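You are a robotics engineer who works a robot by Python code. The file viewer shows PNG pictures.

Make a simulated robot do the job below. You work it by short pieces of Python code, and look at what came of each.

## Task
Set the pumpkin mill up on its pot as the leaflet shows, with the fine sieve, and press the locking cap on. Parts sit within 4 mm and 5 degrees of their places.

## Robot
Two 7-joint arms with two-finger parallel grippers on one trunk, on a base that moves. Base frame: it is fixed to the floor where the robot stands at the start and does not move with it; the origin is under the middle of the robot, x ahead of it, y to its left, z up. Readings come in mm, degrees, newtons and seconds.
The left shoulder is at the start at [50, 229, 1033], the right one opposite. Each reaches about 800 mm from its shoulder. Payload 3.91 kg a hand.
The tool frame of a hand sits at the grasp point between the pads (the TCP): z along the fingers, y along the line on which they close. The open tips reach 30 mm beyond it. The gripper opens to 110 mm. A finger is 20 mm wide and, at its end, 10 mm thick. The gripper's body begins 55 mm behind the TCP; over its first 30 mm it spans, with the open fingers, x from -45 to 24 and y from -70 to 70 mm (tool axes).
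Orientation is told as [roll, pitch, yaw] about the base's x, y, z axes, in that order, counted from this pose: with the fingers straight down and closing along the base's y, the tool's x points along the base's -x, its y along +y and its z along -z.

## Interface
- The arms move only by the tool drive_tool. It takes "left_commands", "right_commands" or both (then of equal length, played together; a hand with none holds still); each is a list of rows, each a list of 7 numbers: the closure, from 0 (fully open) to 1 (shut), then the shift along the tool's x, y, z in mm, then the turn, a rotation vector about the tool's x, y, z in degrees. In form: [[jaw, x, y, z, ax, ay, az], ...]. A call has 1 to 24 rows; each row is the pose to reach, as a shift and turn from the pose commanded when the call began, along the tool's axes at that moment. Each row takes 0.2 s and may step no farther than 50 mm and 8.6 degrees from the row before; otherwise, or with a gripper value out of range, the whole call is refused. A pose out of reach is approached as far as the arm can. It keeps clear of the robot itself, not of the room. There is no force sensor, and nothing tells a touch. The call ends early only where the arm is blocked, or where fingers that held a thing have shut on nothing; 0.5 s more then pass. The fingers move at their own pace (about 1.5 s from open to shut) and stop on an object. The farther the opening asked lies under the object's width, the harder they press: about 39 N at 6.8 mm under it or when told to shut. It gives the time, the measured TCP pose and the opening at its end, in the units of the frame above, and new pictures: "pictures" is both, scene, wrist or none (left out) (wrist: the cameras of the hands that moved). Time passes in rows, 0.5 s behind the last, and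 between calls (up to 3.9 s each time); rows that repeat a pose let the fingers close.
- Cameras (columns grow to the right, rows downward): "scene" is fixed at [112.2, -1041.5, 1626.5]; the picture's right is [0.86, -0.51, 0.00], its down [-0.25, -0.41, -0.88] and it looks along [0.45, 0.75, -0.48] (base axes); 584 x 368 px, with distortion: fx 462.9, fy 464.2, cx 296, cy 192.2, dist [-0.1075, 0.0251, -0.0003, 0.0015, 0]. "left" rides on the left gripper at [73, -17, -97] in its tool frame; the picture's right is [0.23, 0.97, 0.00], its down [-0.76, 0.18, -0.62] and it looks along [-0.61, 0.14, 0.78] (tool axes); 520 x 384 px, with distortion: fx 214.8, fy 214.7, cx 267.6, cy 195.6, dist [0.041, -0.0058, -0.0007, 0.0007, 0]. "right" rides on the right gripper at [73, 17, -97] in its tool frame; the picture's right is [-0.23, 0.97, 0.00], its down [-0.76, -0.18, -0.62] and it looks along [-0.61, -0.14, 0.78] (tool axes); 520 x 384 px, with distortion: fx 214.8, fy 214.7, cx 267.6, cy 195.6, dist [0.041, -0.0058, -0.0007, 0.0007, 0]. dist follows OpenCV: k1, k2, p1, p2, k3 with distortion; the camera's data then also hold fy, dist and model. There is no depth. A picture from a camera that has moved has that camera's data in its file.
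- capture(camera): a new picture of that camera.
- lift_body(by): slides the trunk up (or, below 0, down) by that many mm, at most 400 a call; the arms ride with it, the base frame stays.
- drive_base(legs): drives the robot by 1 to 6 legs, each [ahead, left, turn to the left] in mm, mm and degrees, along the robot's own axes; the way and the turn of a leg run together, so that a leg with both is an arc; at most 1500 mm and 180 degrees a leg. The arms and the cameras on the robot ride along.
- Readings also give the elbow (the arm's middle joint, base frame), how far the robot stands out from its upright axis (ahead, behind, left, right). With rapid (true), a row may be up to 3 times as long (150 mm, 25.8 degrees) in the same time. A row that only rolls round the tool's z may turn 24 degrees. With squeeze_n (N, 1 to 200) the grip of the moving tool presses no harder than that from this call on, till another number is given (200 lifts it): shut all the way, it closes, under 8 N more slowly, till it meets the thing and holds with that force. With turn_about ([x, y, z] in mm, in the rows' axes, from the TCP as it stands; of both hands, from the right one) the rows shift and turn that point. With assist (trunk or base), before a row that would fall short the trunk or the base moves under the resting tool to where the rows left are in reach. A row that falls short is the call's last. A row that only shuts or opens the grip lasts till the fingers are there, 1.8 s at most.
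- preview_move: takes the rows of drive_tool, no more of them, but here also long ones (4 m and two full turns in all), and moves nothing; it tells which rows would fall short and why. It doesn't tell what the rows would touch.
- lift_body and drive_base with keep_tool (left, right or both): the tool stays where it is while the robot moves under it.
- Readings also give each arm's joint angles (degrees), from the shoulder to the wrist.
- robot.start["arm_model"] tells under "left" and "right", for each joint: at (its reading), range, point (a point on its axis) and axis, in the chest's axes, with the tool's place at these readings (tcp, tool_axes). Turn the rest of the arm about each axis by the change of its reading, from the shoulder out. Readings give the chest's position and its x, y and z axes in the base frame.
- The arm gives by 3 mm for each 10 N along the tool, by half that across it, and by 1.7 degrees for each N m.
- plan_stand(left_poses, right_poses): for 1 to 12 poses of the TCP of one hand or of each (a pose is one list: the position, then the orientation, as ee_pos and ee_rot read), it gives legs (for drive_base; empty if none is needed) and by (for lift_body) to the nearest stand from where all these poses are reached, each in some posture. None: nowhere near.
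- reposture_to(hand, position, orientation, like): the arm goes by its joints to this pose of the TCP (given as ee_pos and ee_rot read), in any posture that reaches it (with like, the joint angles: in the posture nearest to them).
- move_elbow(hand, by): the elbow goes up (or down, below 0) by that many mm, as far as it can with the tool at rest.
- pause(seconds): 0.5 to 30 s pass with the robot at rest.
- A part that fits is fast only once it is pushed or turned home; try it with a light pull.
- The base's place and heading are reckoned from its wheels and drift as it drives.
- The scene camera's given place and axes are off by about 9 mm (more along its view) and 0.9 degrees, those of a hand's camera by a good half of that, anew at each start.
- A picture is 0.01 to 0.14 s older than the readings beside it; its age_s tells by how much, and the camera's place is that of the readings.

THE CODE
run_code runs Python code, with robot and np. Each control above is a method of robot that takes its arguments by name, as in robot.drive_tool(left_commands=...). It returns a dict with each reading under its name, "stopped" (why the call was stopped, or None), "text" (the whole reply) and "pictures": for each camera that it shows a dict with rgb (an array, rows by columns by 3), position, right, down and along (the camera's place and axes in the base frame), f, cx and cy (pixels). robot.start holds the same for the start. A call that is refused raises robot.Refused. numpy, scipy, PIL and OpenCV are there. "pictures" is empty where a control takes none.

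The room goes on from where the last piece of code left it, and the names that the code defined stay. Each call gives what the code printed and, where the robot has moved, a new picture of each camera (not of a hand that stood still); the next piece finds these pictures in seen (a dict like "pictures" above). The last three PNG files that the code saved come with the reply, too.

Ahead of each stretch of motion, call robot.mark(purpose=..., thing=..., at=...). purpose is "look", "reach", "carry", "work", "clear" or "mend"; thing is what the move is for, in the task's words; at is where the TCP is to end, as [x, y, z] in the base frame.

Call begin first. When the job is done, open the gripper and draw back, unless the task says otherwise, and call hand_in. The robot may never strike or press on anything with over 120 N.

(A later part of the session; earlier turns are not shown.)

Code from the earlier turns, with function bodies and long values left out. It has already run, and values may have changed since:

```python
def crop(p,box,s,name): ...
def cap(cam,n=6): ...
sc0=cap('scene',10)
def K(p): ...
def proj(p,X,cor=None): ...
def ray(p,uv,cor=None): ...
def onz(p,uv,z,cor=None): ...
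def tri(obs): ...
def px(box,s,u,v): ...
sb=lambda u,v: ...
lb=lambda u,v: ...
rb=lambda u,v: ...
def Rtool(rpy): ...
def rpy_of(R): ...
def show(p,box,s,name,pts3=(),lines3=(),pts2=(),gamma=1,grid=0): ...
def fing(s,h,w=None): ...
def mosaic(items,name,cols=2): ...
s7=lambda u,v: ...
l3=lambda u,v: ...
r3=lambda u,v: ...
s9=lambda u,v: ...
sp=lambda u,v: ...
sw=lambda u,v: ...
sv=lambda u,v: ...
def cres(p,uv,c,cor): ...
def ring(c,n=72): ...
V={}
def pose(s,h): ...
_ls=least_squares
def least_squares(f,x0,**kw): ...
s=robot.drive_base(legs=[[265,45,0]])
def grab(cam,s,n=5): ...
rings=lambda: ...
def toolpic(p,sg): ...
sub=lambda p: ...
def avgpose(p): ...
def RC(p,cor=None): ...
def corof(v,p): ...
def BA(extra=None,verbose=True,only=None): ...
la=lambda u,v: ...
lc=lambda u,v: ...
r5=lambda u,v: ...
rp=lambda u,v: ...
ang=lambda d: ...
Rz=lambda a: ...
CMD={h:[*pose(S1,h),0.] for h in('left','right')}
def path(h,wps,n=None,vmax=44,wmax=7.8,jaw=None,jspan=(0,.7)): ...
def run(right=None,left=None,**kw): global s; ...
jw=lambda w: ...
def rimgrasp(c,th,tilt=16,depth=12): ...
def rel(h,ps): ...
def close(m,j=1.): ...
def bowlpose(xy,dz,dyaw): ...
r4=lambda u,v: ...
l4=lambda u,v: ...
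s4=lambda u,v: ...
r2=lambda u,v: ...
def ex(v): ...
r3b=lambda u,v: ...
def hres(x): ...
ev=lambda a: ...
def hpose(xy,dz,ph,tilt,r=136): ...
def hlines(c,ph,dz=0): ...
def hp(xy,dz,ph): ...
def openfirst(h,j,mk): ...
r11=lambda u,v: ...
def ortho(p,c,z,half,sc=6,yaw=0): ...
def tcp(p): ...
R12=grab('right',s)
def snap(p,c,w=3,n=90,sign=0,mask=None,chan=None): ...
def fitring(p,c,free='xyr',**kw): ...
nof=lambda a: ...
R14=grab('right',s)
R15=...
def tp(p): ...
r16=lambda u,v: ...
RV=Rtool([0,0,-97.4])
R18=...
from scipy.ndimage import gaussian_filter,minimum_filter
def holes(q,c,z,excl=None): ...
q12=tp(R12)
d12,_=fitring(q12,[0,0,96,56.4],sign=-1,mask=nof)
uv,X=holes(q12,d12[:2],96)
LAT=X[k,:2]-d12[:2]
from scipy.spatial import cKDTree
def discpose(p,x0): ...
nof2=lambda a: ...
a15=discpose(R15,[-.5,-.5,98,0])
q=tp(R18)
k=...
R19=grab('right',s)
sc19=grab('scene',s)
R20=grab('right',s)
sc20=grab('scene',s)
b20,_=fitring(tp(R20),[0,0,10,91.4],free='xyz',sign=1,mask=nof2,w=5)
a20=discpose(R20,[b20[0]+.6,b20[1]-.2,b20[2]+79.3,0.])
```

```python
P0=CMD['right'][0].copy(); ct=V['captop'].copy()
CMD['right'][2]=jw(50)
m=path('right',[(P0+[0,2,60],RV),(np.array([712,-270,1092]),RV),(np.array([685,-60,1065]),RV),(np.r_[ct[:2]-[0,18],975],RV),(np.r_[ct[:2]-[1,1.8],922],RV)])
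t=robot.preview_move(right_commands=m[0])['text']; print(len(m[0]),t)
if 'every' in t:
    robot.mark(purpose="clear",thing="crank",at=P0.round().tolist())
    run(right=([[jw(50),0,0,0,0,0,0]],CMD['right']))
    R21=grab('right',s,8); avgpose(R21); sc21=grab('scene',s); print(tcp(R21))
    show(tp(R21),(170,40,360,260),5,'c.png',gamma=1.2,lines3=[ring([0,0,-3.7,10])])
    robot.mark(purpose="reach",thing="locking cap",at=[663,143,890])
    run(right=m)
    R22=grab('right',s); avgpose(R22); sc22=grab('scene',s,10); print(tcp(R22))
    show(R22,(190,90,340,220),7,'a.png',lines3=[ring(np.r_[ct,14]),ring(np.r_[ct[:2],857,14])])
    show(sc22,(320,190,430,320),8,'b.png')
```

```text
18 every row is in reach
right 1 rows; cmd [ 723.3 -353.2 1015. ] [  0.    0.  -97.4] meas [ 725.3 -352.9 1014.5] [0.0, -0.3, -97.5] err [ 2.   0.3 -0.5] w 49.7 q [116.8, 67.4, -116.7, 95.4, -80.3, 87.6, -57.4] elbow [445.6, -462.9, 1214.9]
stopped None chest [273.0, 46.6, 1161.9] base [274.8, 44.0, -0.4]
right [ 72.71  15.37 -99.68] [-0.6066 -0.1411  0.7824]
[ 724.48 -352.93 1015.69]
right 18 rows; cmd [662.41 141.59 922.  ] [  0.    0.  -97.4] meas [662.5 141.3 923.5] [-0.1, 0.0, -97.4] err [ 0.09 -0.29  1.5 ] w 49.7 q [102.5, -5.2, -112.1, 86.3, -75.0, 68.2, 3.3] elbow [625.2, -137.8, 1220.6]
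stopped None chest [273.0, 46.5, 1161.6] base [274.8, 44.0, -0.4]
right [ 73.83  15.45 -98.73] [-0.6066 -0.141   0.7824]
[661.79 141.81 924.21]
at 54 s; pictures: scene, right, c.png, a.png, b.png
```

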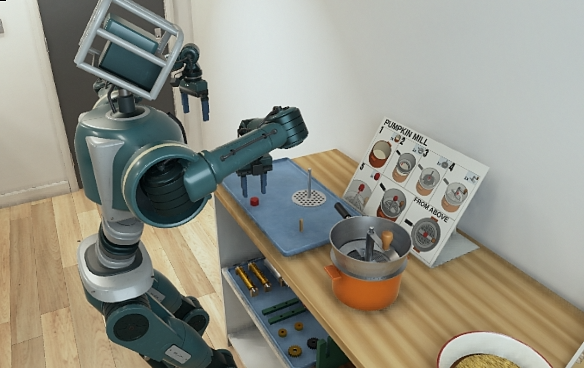

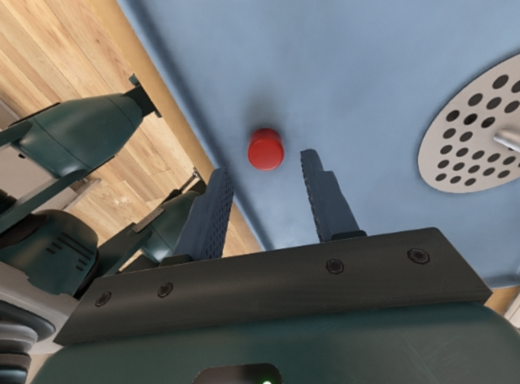

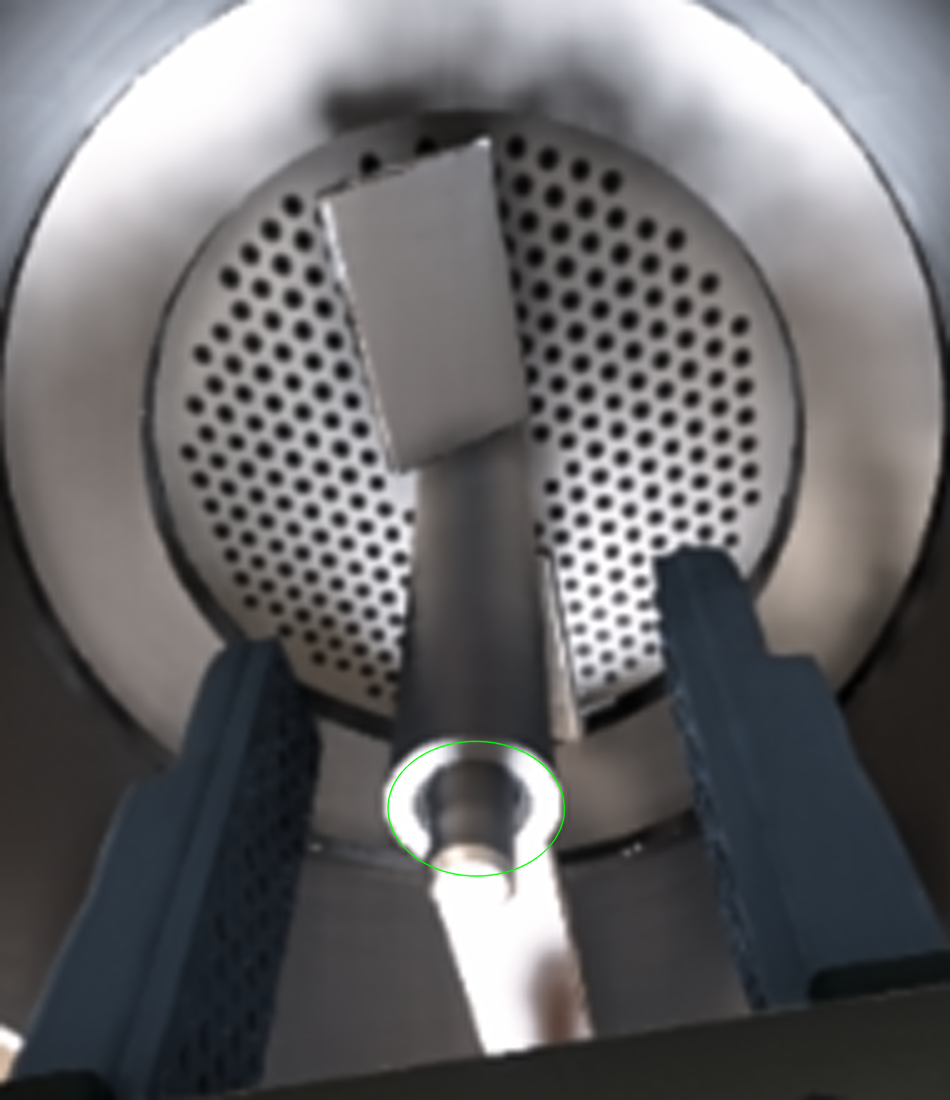

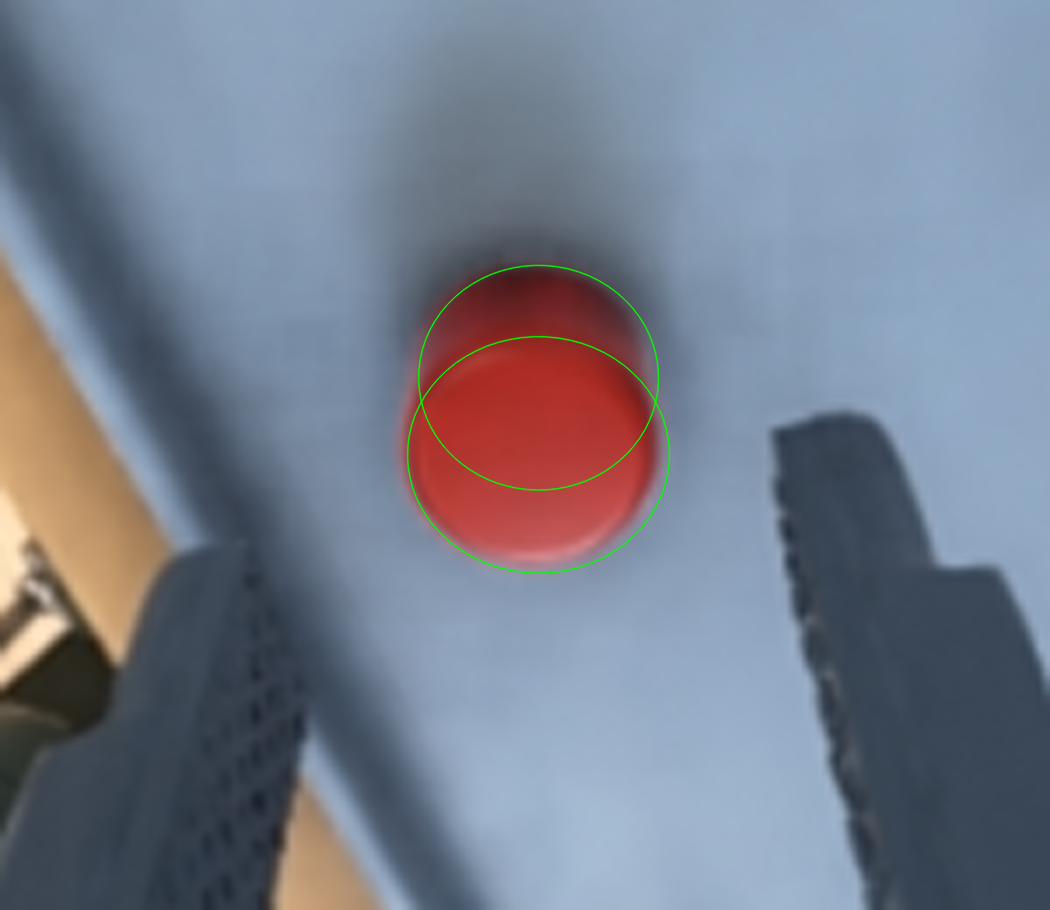

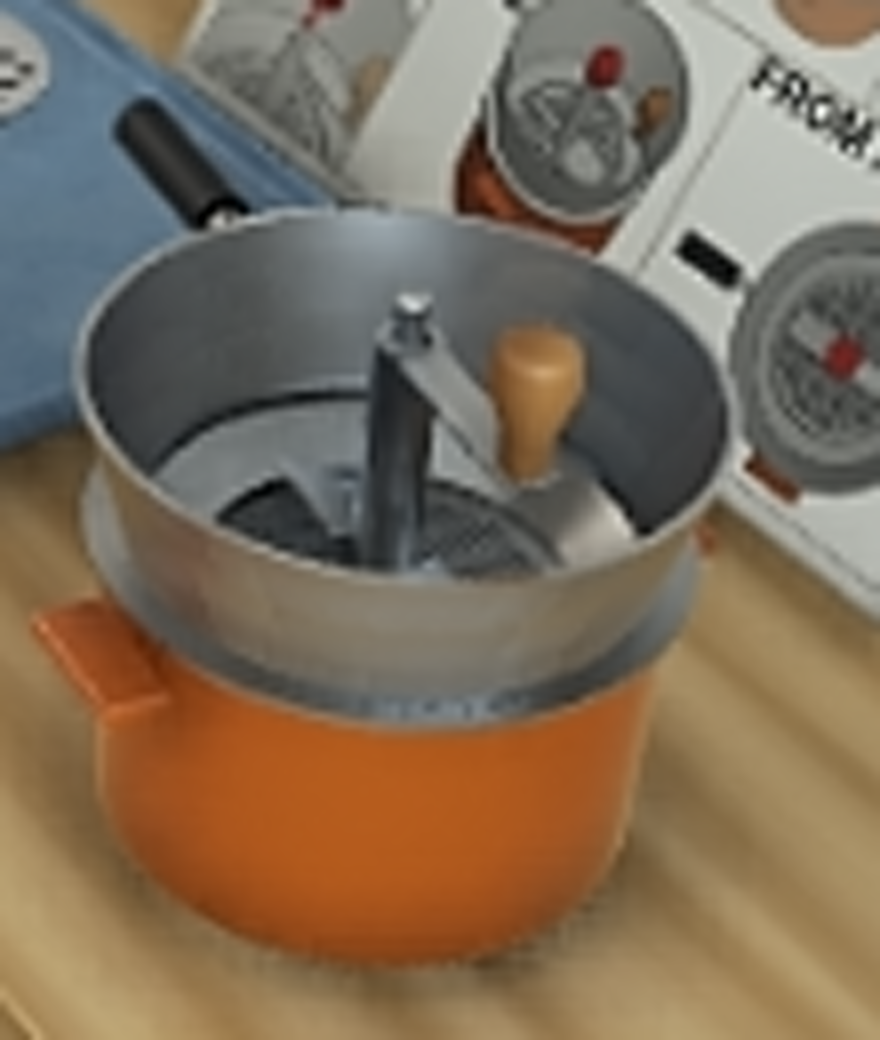

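```python
red=[1,-.5,-.5]
c,_=fitring(tp(R22),[1.5,.5,49,13.6],sign=-1,chan=red,mask=lambda a:a[1]>150)
tgt=CMD['right'][0]+RV@[c[0],c[1]+.3,0]; tgt[2]=889; print(tgt)
run(right=close(path('right',[(tgt,RV)],n=4,jaw=jw(42))))
R23=grab('right',s,8); avgpose(R23); sc23=grab('scene',s); T23=tcp(R23); print(T23)
zc=T23[2]-876
show(tp(R23),(200,110,330,220),8,'a.png',lines3=[ring([0,0,zc,13.6]),ring([0,0,zc+19,13.6])])
d=np.abs(sc23['rgbf']-sc0['rgbf']*sc23['rgbf'][:,450:].mean()/sc0['rgbf'][:,450:].mean()); crop(np.clip(d*4,0,255).astype(np.uint8),(200,100,584,368),3,'b.png')
```

```text
ring [ 1.9   0.6  49.   13.58] n 53 / 53 rms 0.08
[663.55 143.35 889.  ]
right 5 rows; cmd [663.55 143.35 889.  ] [  0.    0.  -97.4] meas [662.8 145.6 889.4] [-0.2, 0.0, -97.4] err [-0.75  2.25  0.4 ] w 26.6 q [98.7, -6.8, -114.8, 84.0, -77.6, 65.6, 3.3] elbow [623.6, -127.2, 1196.6]
stopped None chest [273.0, 46.6, 1161.5] base [274.8, 44.0, -0.4]
right [ 71.76  17.26 -97.46] [-0.6074 -0.1393  0.7821]
[662.85 144.97 889.48]
at 56 s; pictures: scene, right, a.png, b.png
```

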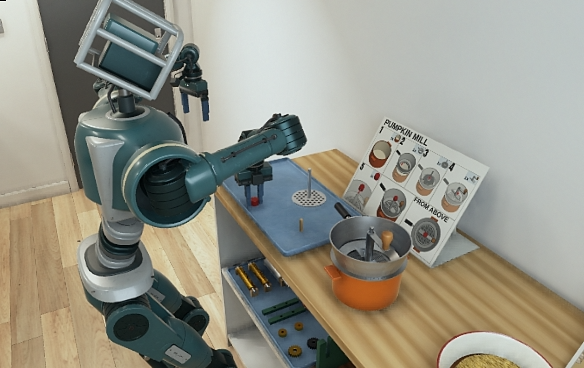

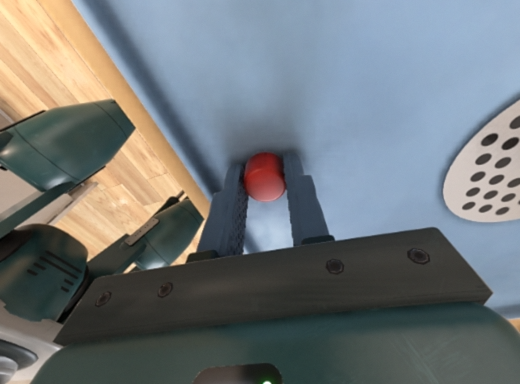

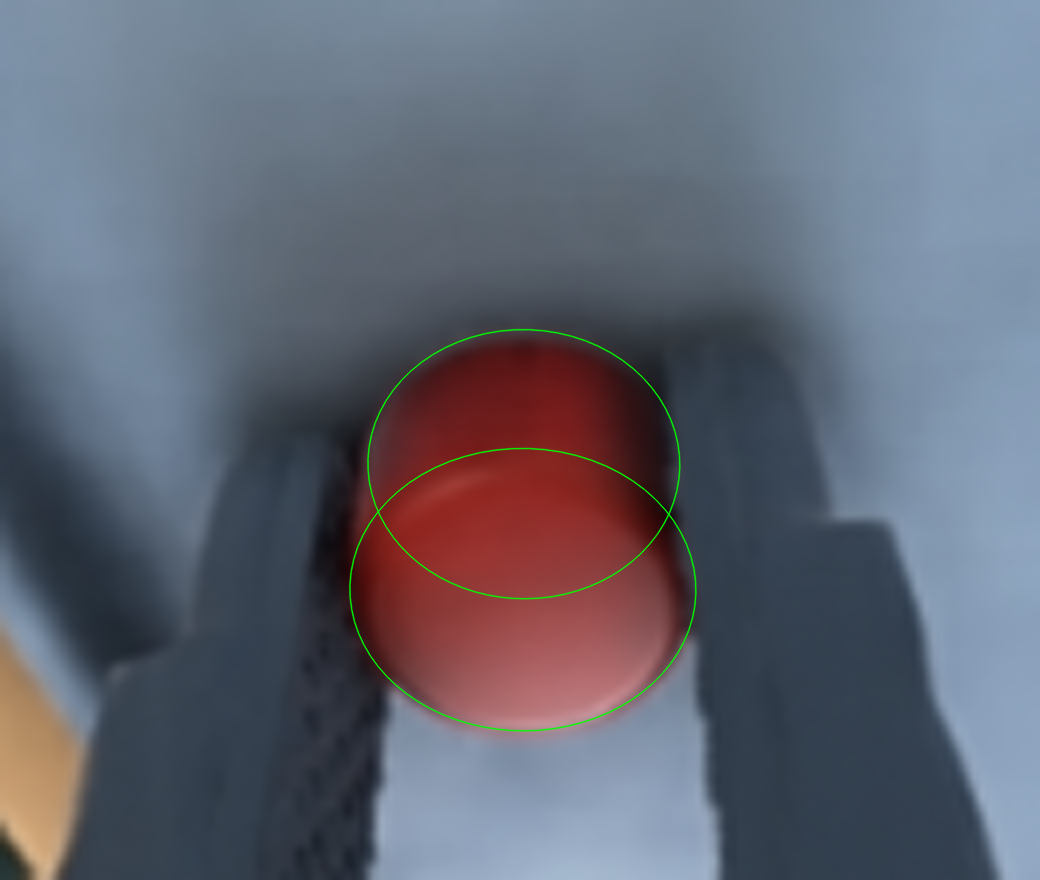

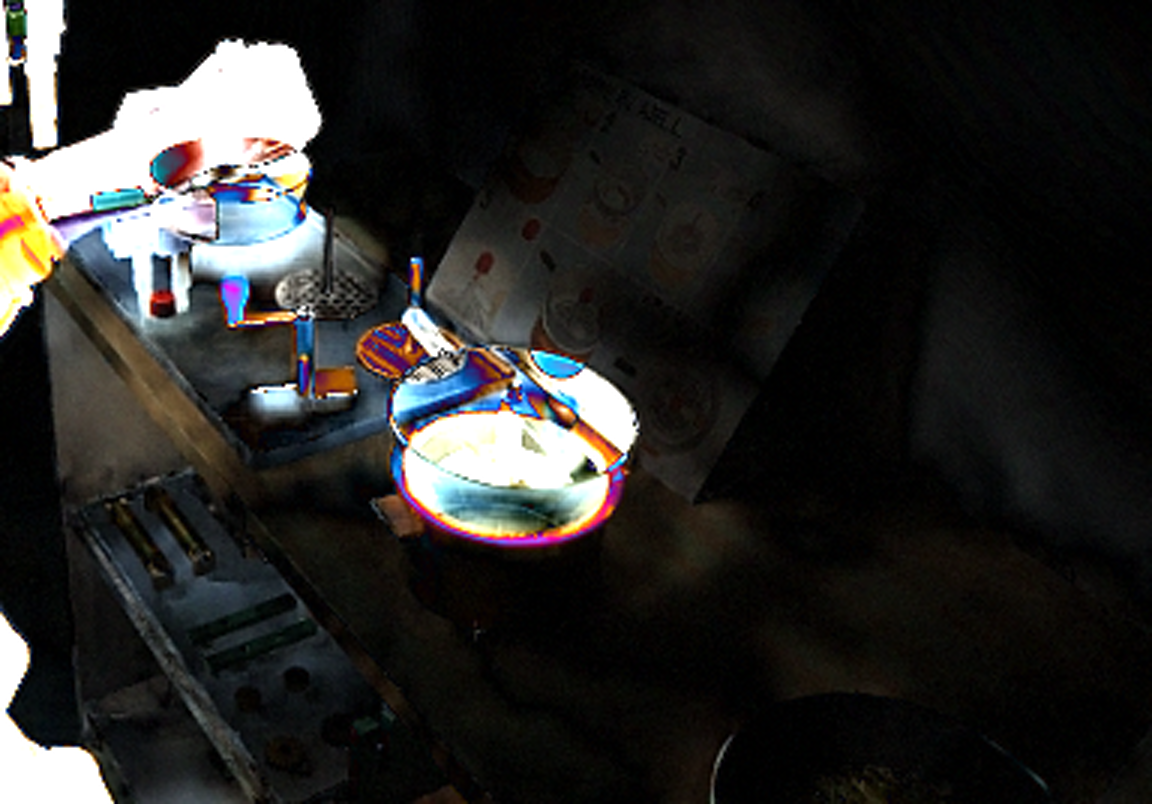

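```python
robot.mark(purpose="carry",thing="locking cap",at=[724,-353,1063])
P0=CMD['right'][0].copy()
m=path('right',[(P0+[0,-3,60],RV),(np.array([680,10,1060]),RV),(np.array([705,-200,1100]),RV),(np.array([722,-335,1094]),RV),(np.array([723.2,-351.9,1071]),RV)])
t=robot.preview_move(right_commands=m[0])['text']; print(len(m[0]),t)
if 'every' in t:
    run(right=m)
    R24=grab('right',s,8); avgpose(R24); sc24=grab('scene',s,10); print(tcp(R24))
    b21,_=fitring(tp(R21),[0,0,10,91.4],free='xyz',sign=1,mask=lambda a:a[1]<150,w=5); a21=discpose(R21,a20)
    b24,_=fitring(tp(R24),[0,0,66,91.4],free='xyz',sign=1,mask=nof2,w=5)
    a24=discpose(R24,[b24[0]+.8,b24[1]-.1,b24[2]+79.3,0.])
    mosaic([show(tp(R24),(200,60,330,230),6,None,lines3=[ring([-.7,0,13.5,13.5]),ring([-.7,0,32.5,13.5])]),show(sc24,(345,185,405,265),12,None)],'b.png')
```

```text
18 every row is in reach
right 18 rows; cmd [ 723.2 -351.9 1071. ] [  0.    0.  -97.4] meas [ 723.6 -353.1 1071.6] [0.0, -0.1, -97.3] err [ 0.4 -1.2  0.6] w 26.6 q [121.3, 66.2, -112.9, 93.0, -77.5, 95.6, -58.0] elbow [446.6, -459.8, 1225.6]
stopped None chest [273.0, 48.7, 1161.0] base [274.8, 44.0, -0.4]
right [ 74.26  17.58 -99.13] [-0.6069 -0.1426  0.7819]
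[ 723.97 -352.51 1072.51]
ring [-0.06 -0.51 10.26 91.4 ] n 24 / 24 rms 0.15
disc [ 0.74 -0.5  89.36  0.06] 189 rms 0.08
ring [-0.22  0.02 65.6  91.4 ] n 49 / 49 rms 0.09
disc [  0.4    0.06 145.13   0.11] 191 rms 0.08
at 60 s; pictures: scene, right, b.png
```

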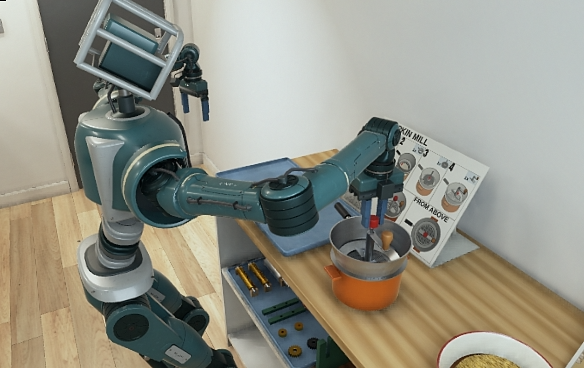

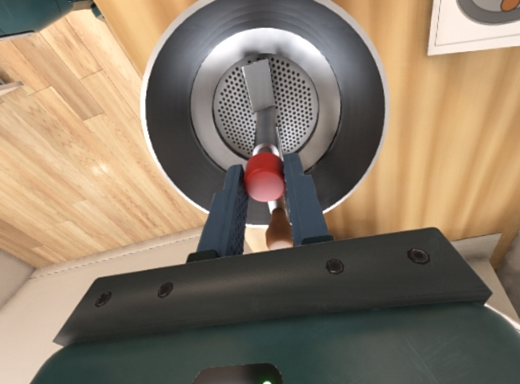

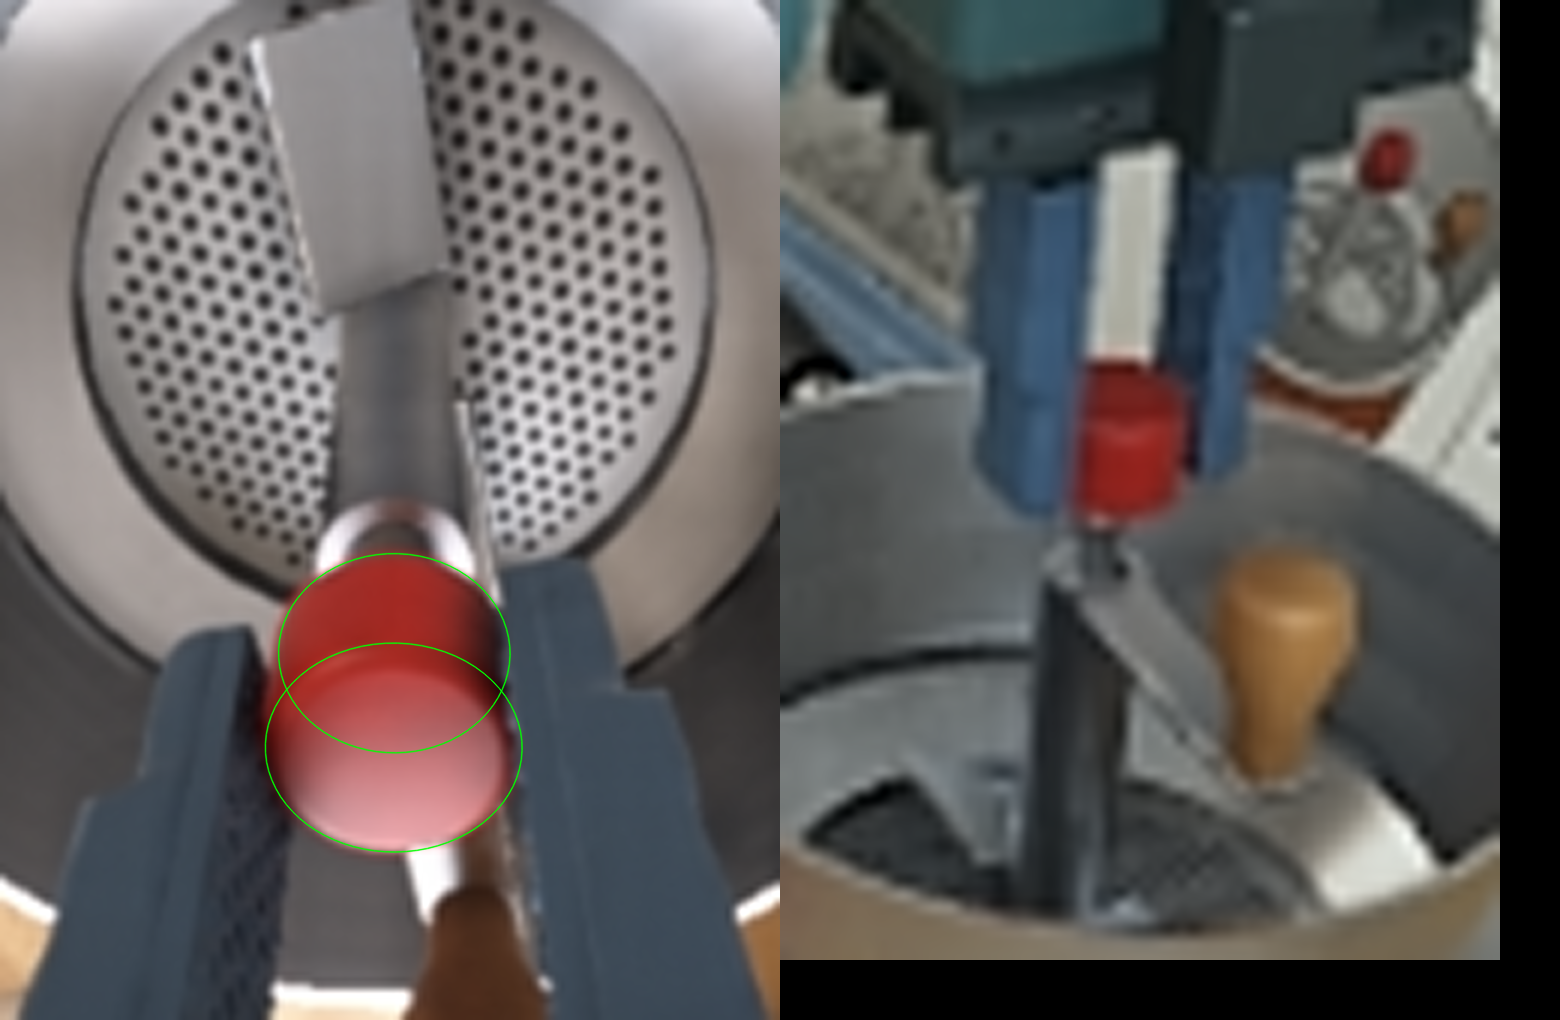

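```python
XY=[723.6,-351.5]
def capcheck(z0,name='b.png'):
    p=grab('right',s,8); avgpose(p); c=grab('scene',s,8); print(tcp(p))
    b,_=fitring(tp(p),[0,0,z0,91.4],free='xyz',sign=1,mask=nof2,w=6)
    a=discpose(p,[b[0]+.7,b[1],b[2]+79.4,0.])
    t_,_=fitring(tp(p),[-.7,0,13.5,13.5],free='yz',sign=-1,chan=red,mask=lambda a:a[1]>192 and a[0]<268,w=4)
    bo,_=fitring(tp(p),[-.7,0,32.5,13.5],free='yz',sign=-1,chan=red,mask=lambda a:a[1]<160,w=4)
    print('cap top above disc %.1f, cap bottom above disc %.1f'%(a[2]-t_[2],a[2]-bo[2]))
    mosaic([show(tp(p),(200,60,330,230),6,None,lines3=[ring([-.7,0,13.5,13.5]),ring([-.7,0,32.5,13.5])]),show(c,(345,185,405,265),12,None)],name)
    return p,c
robot.mark(purpose="work",thing="locking cap",at=[724,-352,1046])
run(right=path('right',[(np.array(XY+[1066]),RV),(np.array(XY+[1050]),RV)],n=6))
R25,sc25=capcheck(46)
```

```text
right 6 rows; cmd [ 723.6 -351.5 1050. ] [  0.    0.  -97.4] meas [ 723.2 -349.8 1050.9] [-0.1, 0.1, -97.4] err [-0.4  1.7  0.9] w 26.6 q [119.2, 66.9, -113.3, 94.3, -78.7, 93.1, -57.4] elbow [444.2, -460.8, 1223.2]
stopped None chest [272.9, 48.6, 1161.0] base [274.8, 44.0, -0.4]
right [ 72.05  18.33 -97.61] [-0.6082 -0.1408  0.7812]
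[ 723.8  -350.36 1051.05]
ring [-1.78  0.37 46.2  91.4 ] n 51 / 51 rms 0.12
disc [ -1.05  -0.38 125.47   0.26] 192 rms 0.07
ring [-0.7  -0.34 13.32 13.5 ] n 20 / 20 rms 0.17
ring [-0.7  -0.32 32.73 13.5 ] n 28 / 28 rms 0.20
cap top above disc 112.2, cap bottom above disc 92.7
at 62 s; pictures: scene, right, b.png
```

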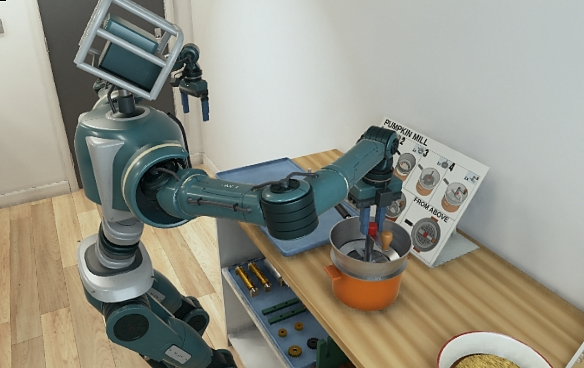

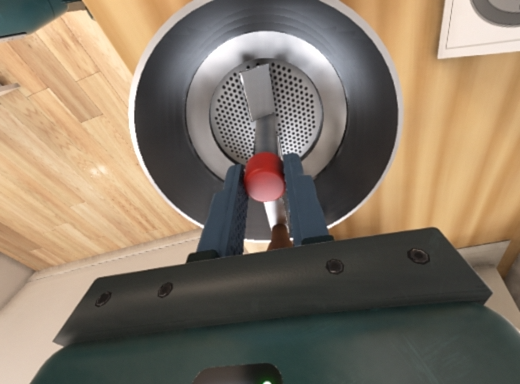

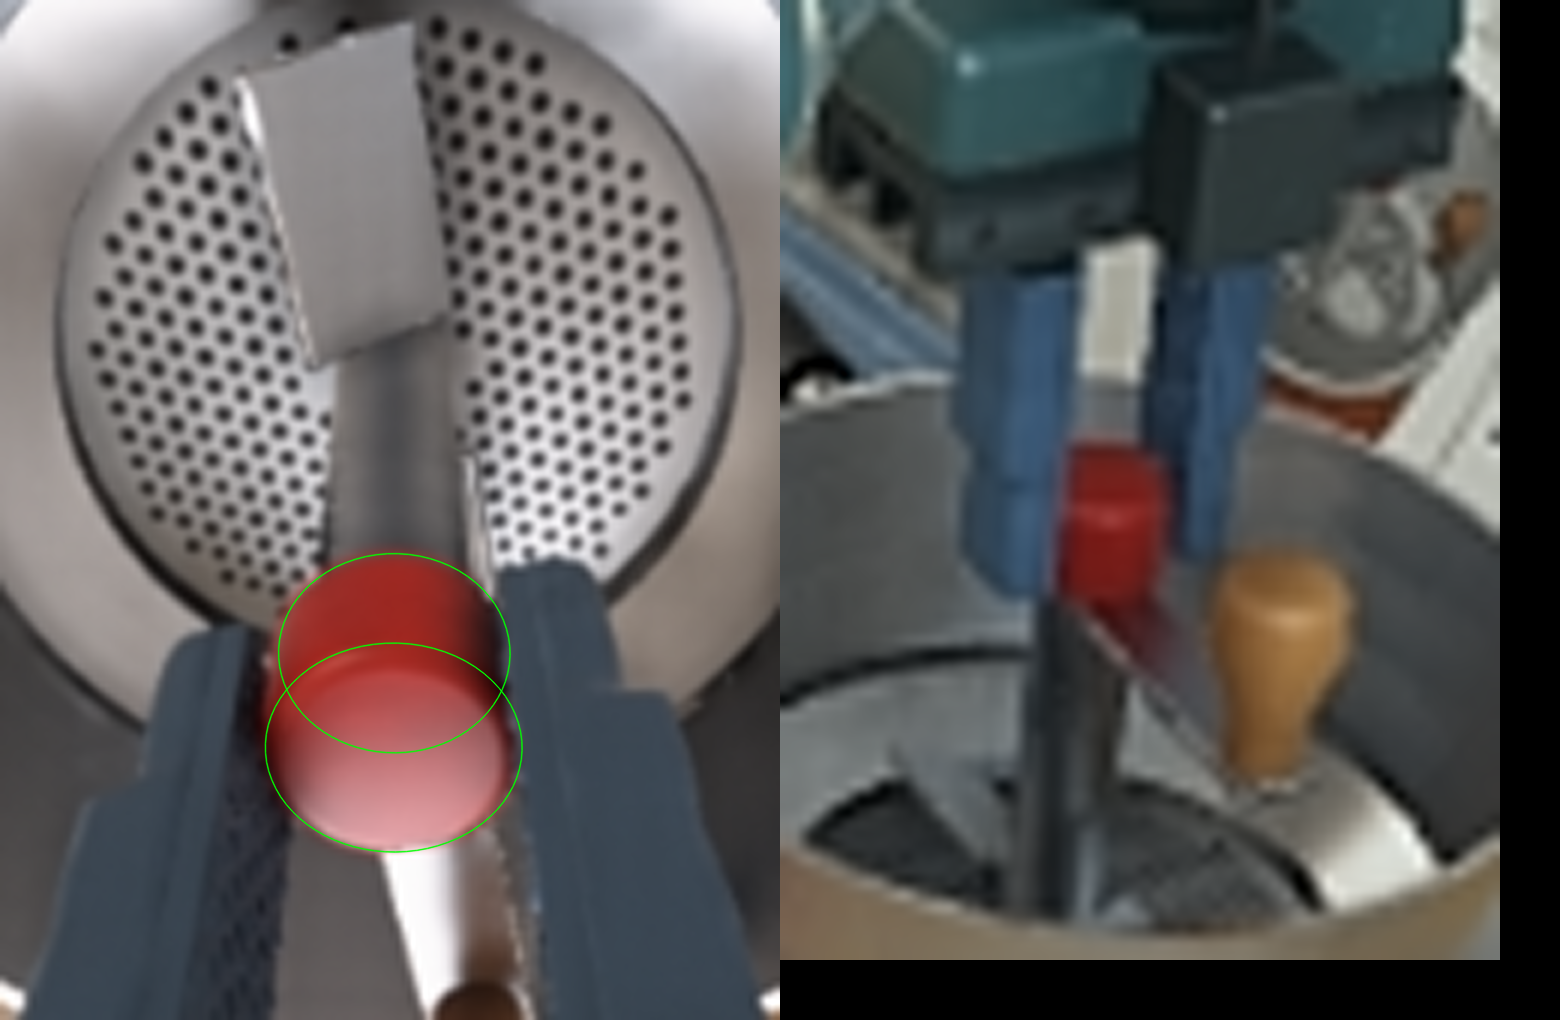

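```python
XY=[723.7,-352.3]
run(right=path('right',[(np.array(XY+[1042.5]),RV)],n=4))
R26,sc26=capcheck(45)
```

```text
right 4 rows; cmd [ 723.7 -352.3 1042.5] [  0.    0.  -97.4] meas [ 723.1 -349.8 1050.8] [0.1, 0.0, -97.5] err [-0.6  2.5  8.3] w 26.6 q [118.8, 66.9, -113.1, 94.0, -78.8, 92.9, -57.6] elbow [444.2, -460.8, 1223.2]
stopped None chest [269.8, 47.3, 1161.7] base [274.7, 44.0, -0.4]
right [ 71.98  19.04 -99.17] [-0.606  -0.1409  0.7829]
[ 724.04 -350.44 1051.74]
ring [-1.79  0.28 46.18 91.4 ] n 51 / 51 rms 0.15
disc [ -1.11  -0.56 125.47   0.24] 192 rms 0.08
ring [-0.7  -0.33 13.29 13.5 ] n 20 / 20 rms 0.17
ring [-0.7  -0.3  32.69 13.5 ] n 27 / 28 rms 0.19
cap top above disc 112.2, cap bottom above disc 92.8
at 63 s; pictures: scene, b.png
```

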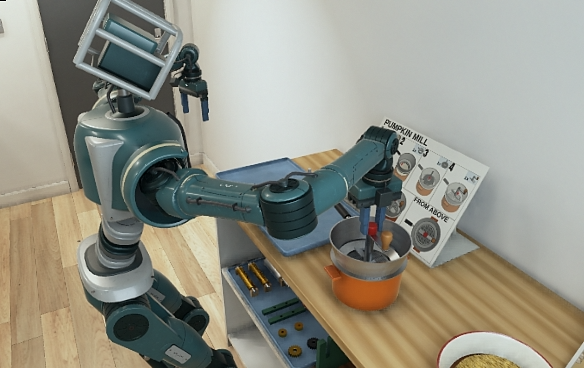

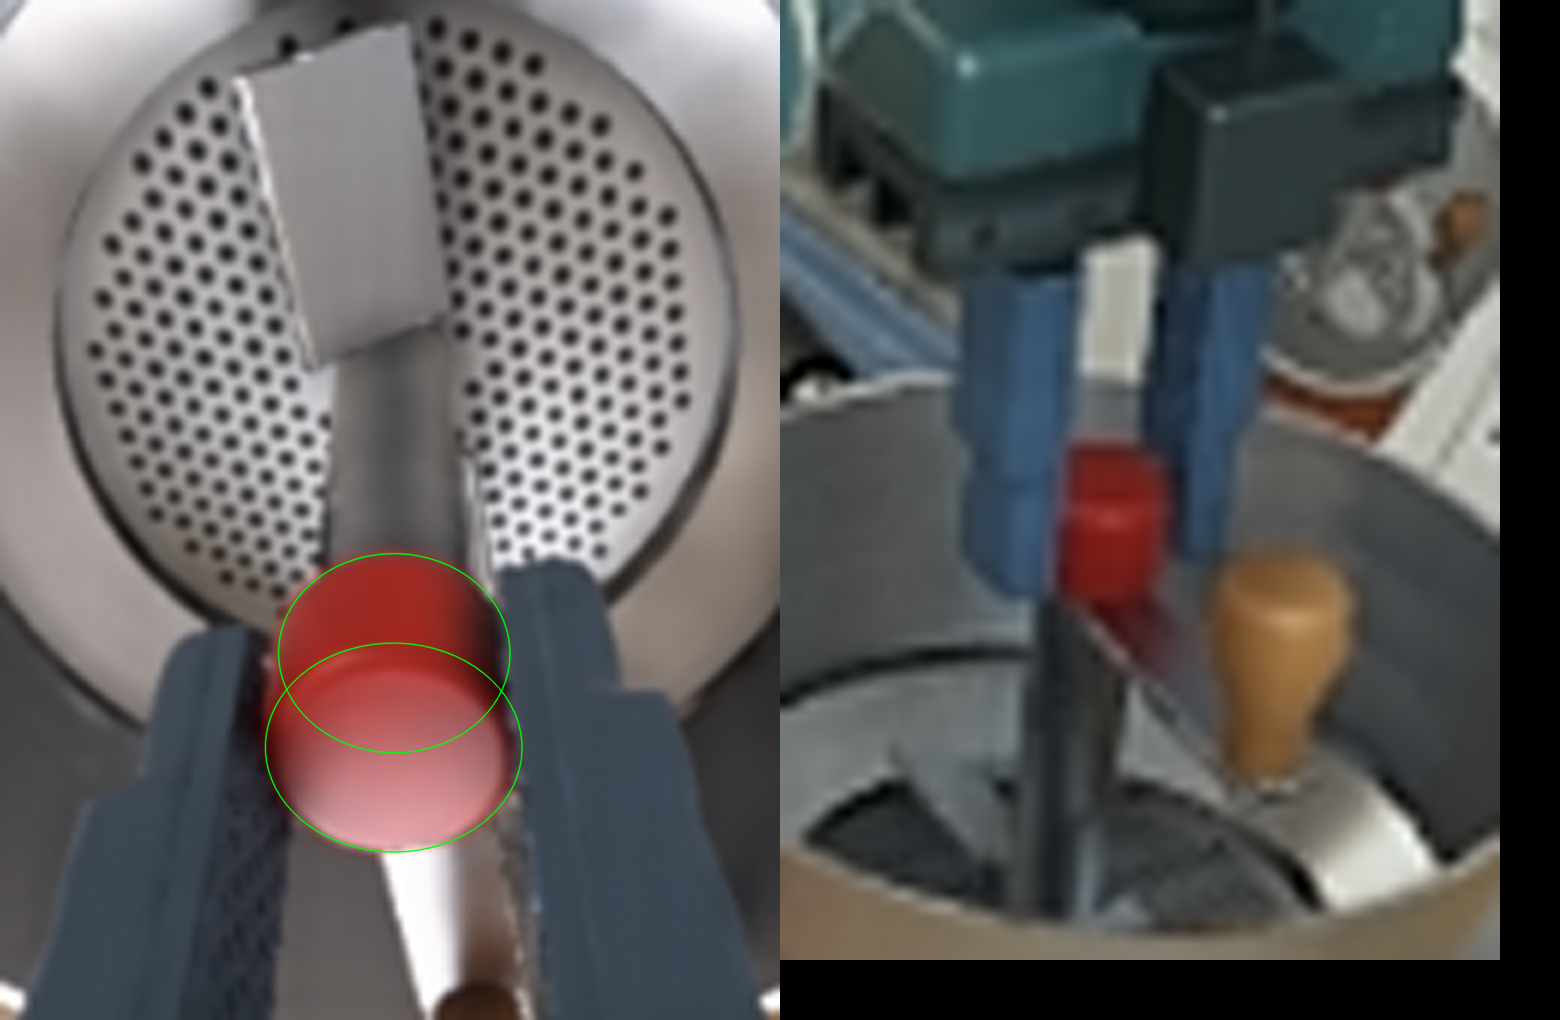

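```python
run(right=path('right',[(np.array(XY+[1054.8]),RV)],n=4))
R27,sc27=capcheck(47.5)
for z in(125.5,127,129): discpose(R27,[-.5,-.3,z,0.2])
```

```text
right 4 rows; cmd [ 723.7 -352.3 1054.8] [  0.    0.  -97.4] meas [ 724.  -352.6 1054.2] [-0.2, 0.1, -97.4] err [ 0.3 -0.3 -0.6] w 26.6 q [119.1, 66.8, -112.7, 93.9, -78.5, 93.7, -57.6] elbow [447.0, -461.7, 1222.9]
stopped None chest [271.8, 46.6, 1162.2] base [274.8, 44.0, -0.4]
right [ 73.95  16.5  -98.03] [-0.6061 -0.1403  0.7829]
[ 723.81 -352.1  1054.57]
ring [-1.15 -0.24 48.91 91.4 ] n 51 / 51 rms 0.14
disc [ -0.96  -0.46 125.46   0.23] 192 rms 0.07
ring [-0.7  -0.41 13.35 13.5 ] n 20 / 20 rms 0.17
ring [-0.7  -0.27 32.69 13.5 ] n 28 / 28 rms 0.19
cap top above disc 112.1, cap bottom above disc 92.8
disc [ -0.96  -0.46 125.46   0.23] 192 rms 0.07
disc [ -0.96  -0.46 125.46   0.23] 192 rms 0.07
disc [ -0.96  -0.46 125.46   0.23] 192 rms 0.07
at 64 s; pictures: scene, b.png
```

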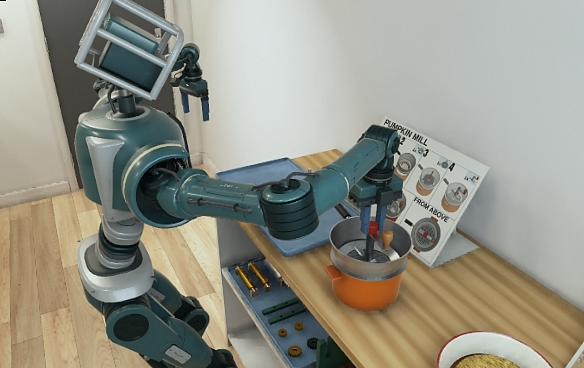

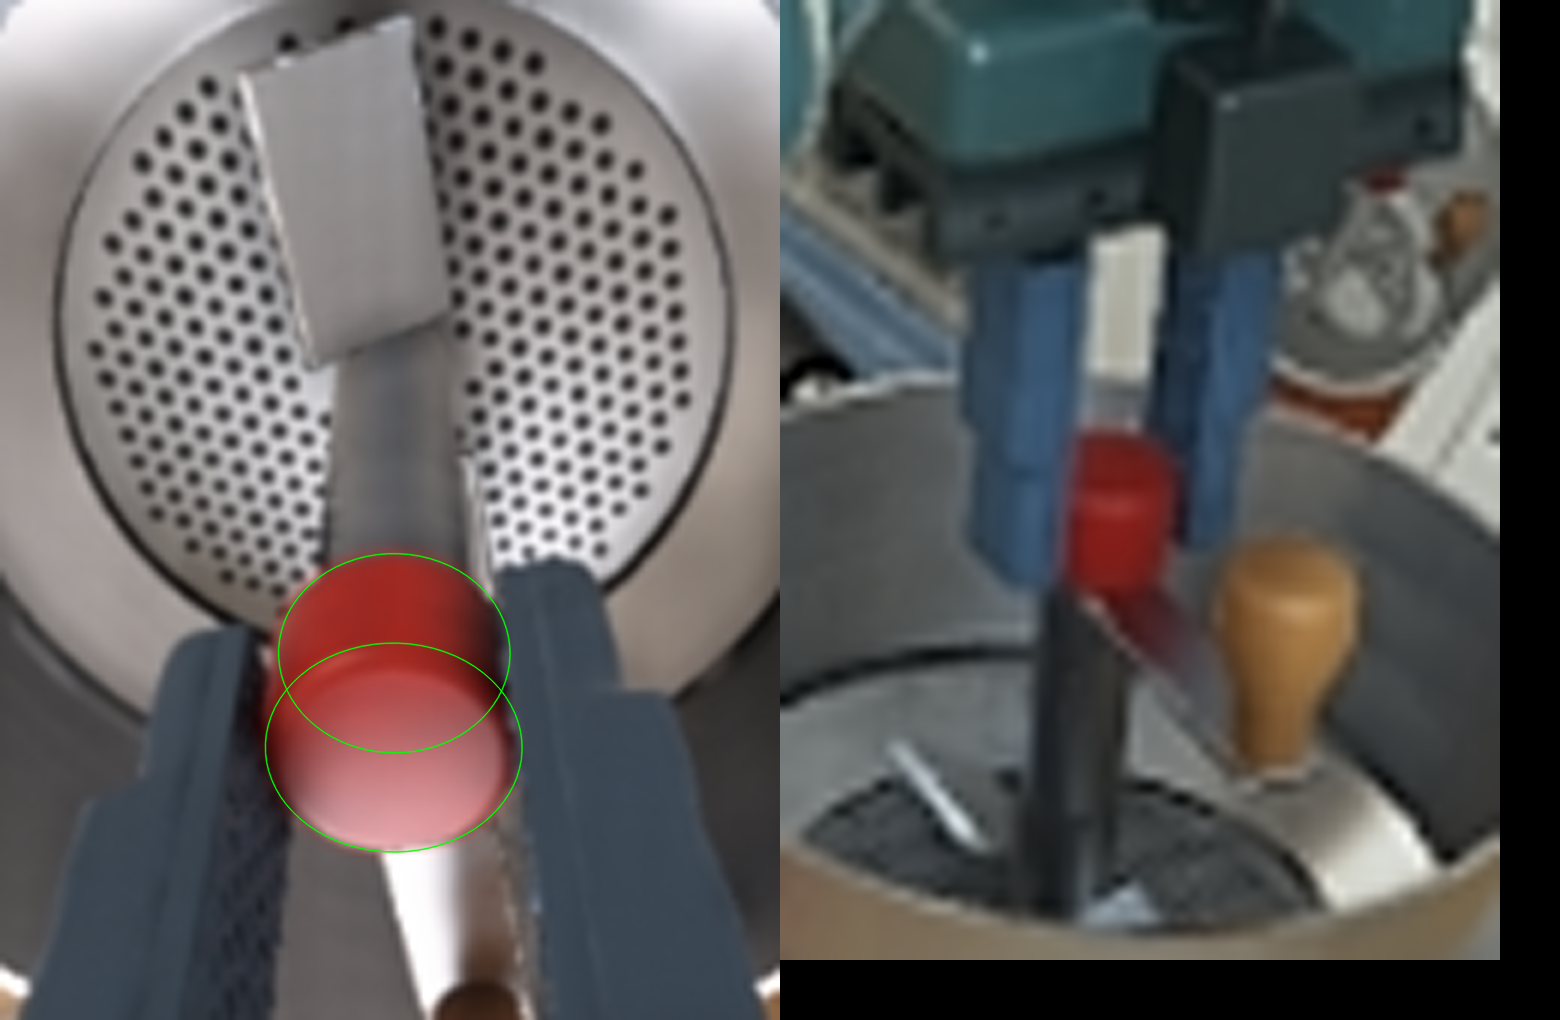

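```python
run(right=path('right',[(np.array([723.6,-352.4,1051.0]),RV)],n=2))
robot.mark(purpose="clear",thing="locking cap",at=[715,-345,1165])
m=openfirst('right',jw(60),lambda:path('right',[(np.array([723.6,-352.2,1095]),RV),(np.array([715,-345,1165]),RV)],jaw=0.,jspan=(.2,1)))
print(robot.preview_move(right_commands=m[0])['text'])
run(right=m)
R28=grab('right',s,8); avgpose(R28); sc28=grab('scene',s,10)
show(R28,(150,0,410,220),5,'a.png'); show(sc28,(320,190,430,320),8,'b.png')
```

```text
right 2 rows; cmd [ 723.6 -352.4 1051. ] [  0.    0.  -97.4] meas [ 725.1 -352.5 1051.2] [0.0, 0.1, -97.4] err [ 1.5 -0.1  0.2] w 26.6 q [118.8, 67.0, -112.7, 94.1, -78.9, 93.3, -57.7] elbow [447.6, -457.4, 1219.6]
stopped None chest [271.5, 46.7, 1162.3] base [274.8, 44.0, -0.4]
every row is in reach
right 5 rows; cmd [ 715. -345. 1165.] [  0.    0.  -97.4] meas [ 715.3 -343.7 1165.8] [0.1, 0.2, -97.4] err [0.3 1.3 0.8] w 109.8 q [128.8, 62.0, -107.7, 87.6, -72.8, 107.4, -57.4] elbow [450.2, -448.2, 1258.6]
stopped None chest [272.8, 46.7, 1161.7] base [274.8, 44.0, -0.4]
right [ 72.75  18.9  -96.11] [-0.609  -0.1404  0.7806]
at 66 s; pictures: scene, right, a.png, b.png
```

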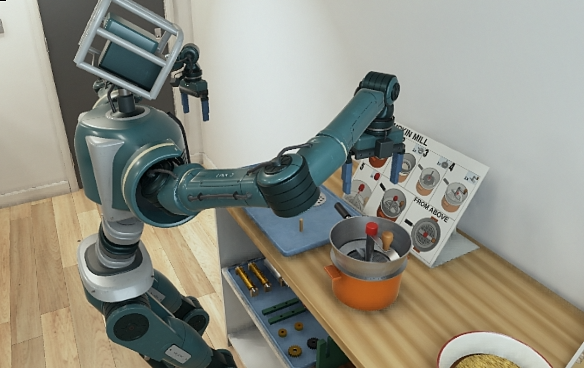

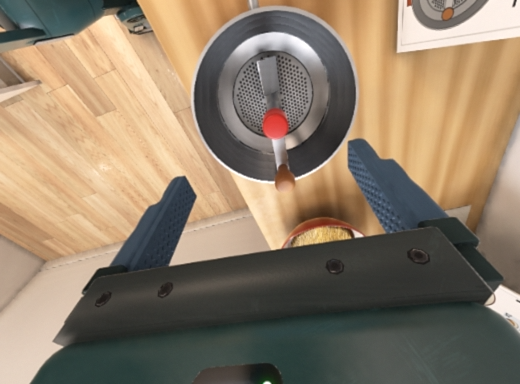

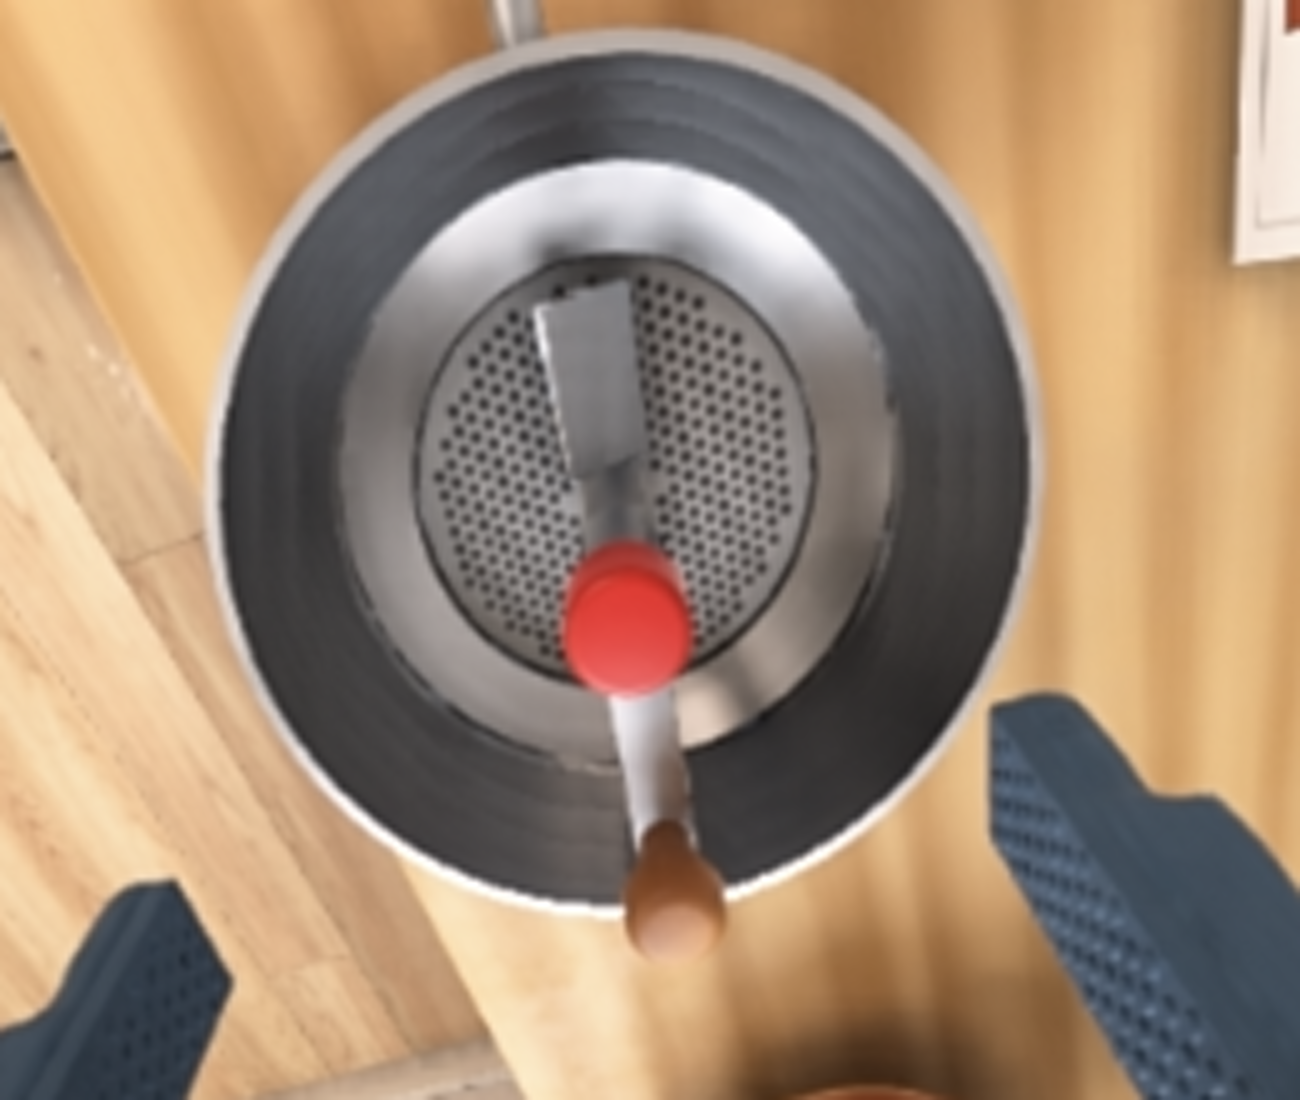

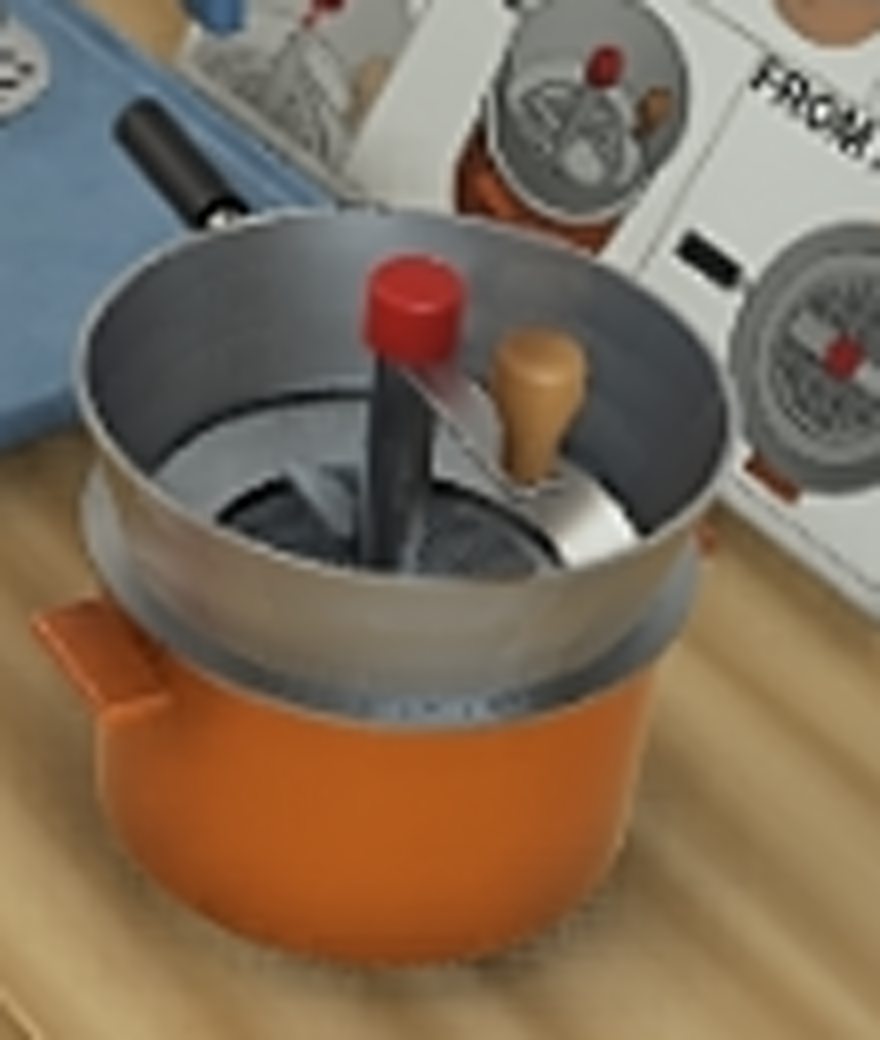

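```python
b,_=fitring(tp(R28),[-8,9,160,91.4],free='xyz',sign=1,w=4)
a=discpose(R28,[b[0]+.4,b[1],b[2]+79.4,0.2]); print('disc under rim',a[2]-b[2])
bw,_=fitring(R28,[723.7,-352.7,1005.5,91.4],free='xyz',sign=1,w=4)
f=lambda u,v:px((150,0),5,u,v)
cp=onz(R28,f(628,634),bw[2]+32); print('cap',cp-bw[:3])
print('handle',ang(onz(R28,f(516,18),bw[2]-11)-bw[:3]))
e=onz(R28,np.array([f(612,705),f(634,830),f(674,700),f(692,820)]),bw[2]+12); print('crank',ang(e[1]-e[0]),ang(e[3]-e[2]),ang((e[1]+e[3])/2-cp),ang(onz(R28,f(676,910),bw[2]+47)-cp))
fitring(sc28,[723.7,-352.7,1005.5,91.4],free='xyr',sign=1,w=2); print(V['potrim'])
show(sc28,(200,130,460,330),5,'a.png',lines3=[ring(V['coarseC'])],pts3=[V['earA'],V['earB'],V['trayNR']])
```

```text
ring [ -7.88   8.39 158.66  91.4 ] n 86 / 90 rms 0.13
disc [ -9.13   8.07 238.84   0.21] 170 rms 0.12
disc under rim 80.1858224215338
ring [ 724.23 -352.86 1006.71   91.4 ] n 86 / 89 rms 0.13
cap [ 0.12 -0.32 32.  ]
handle 81.80417256941595
crank -100.32849616143253 -99.6326480286841 -99.63987751217464 -99.11433859418754
ring [ 724.14 -353.39 1005.5    92.28] n 75 / 83 rms 0.27
[ 723.68 -352.67  949.39   82.45]
at 66 s; pictures: a.png
```

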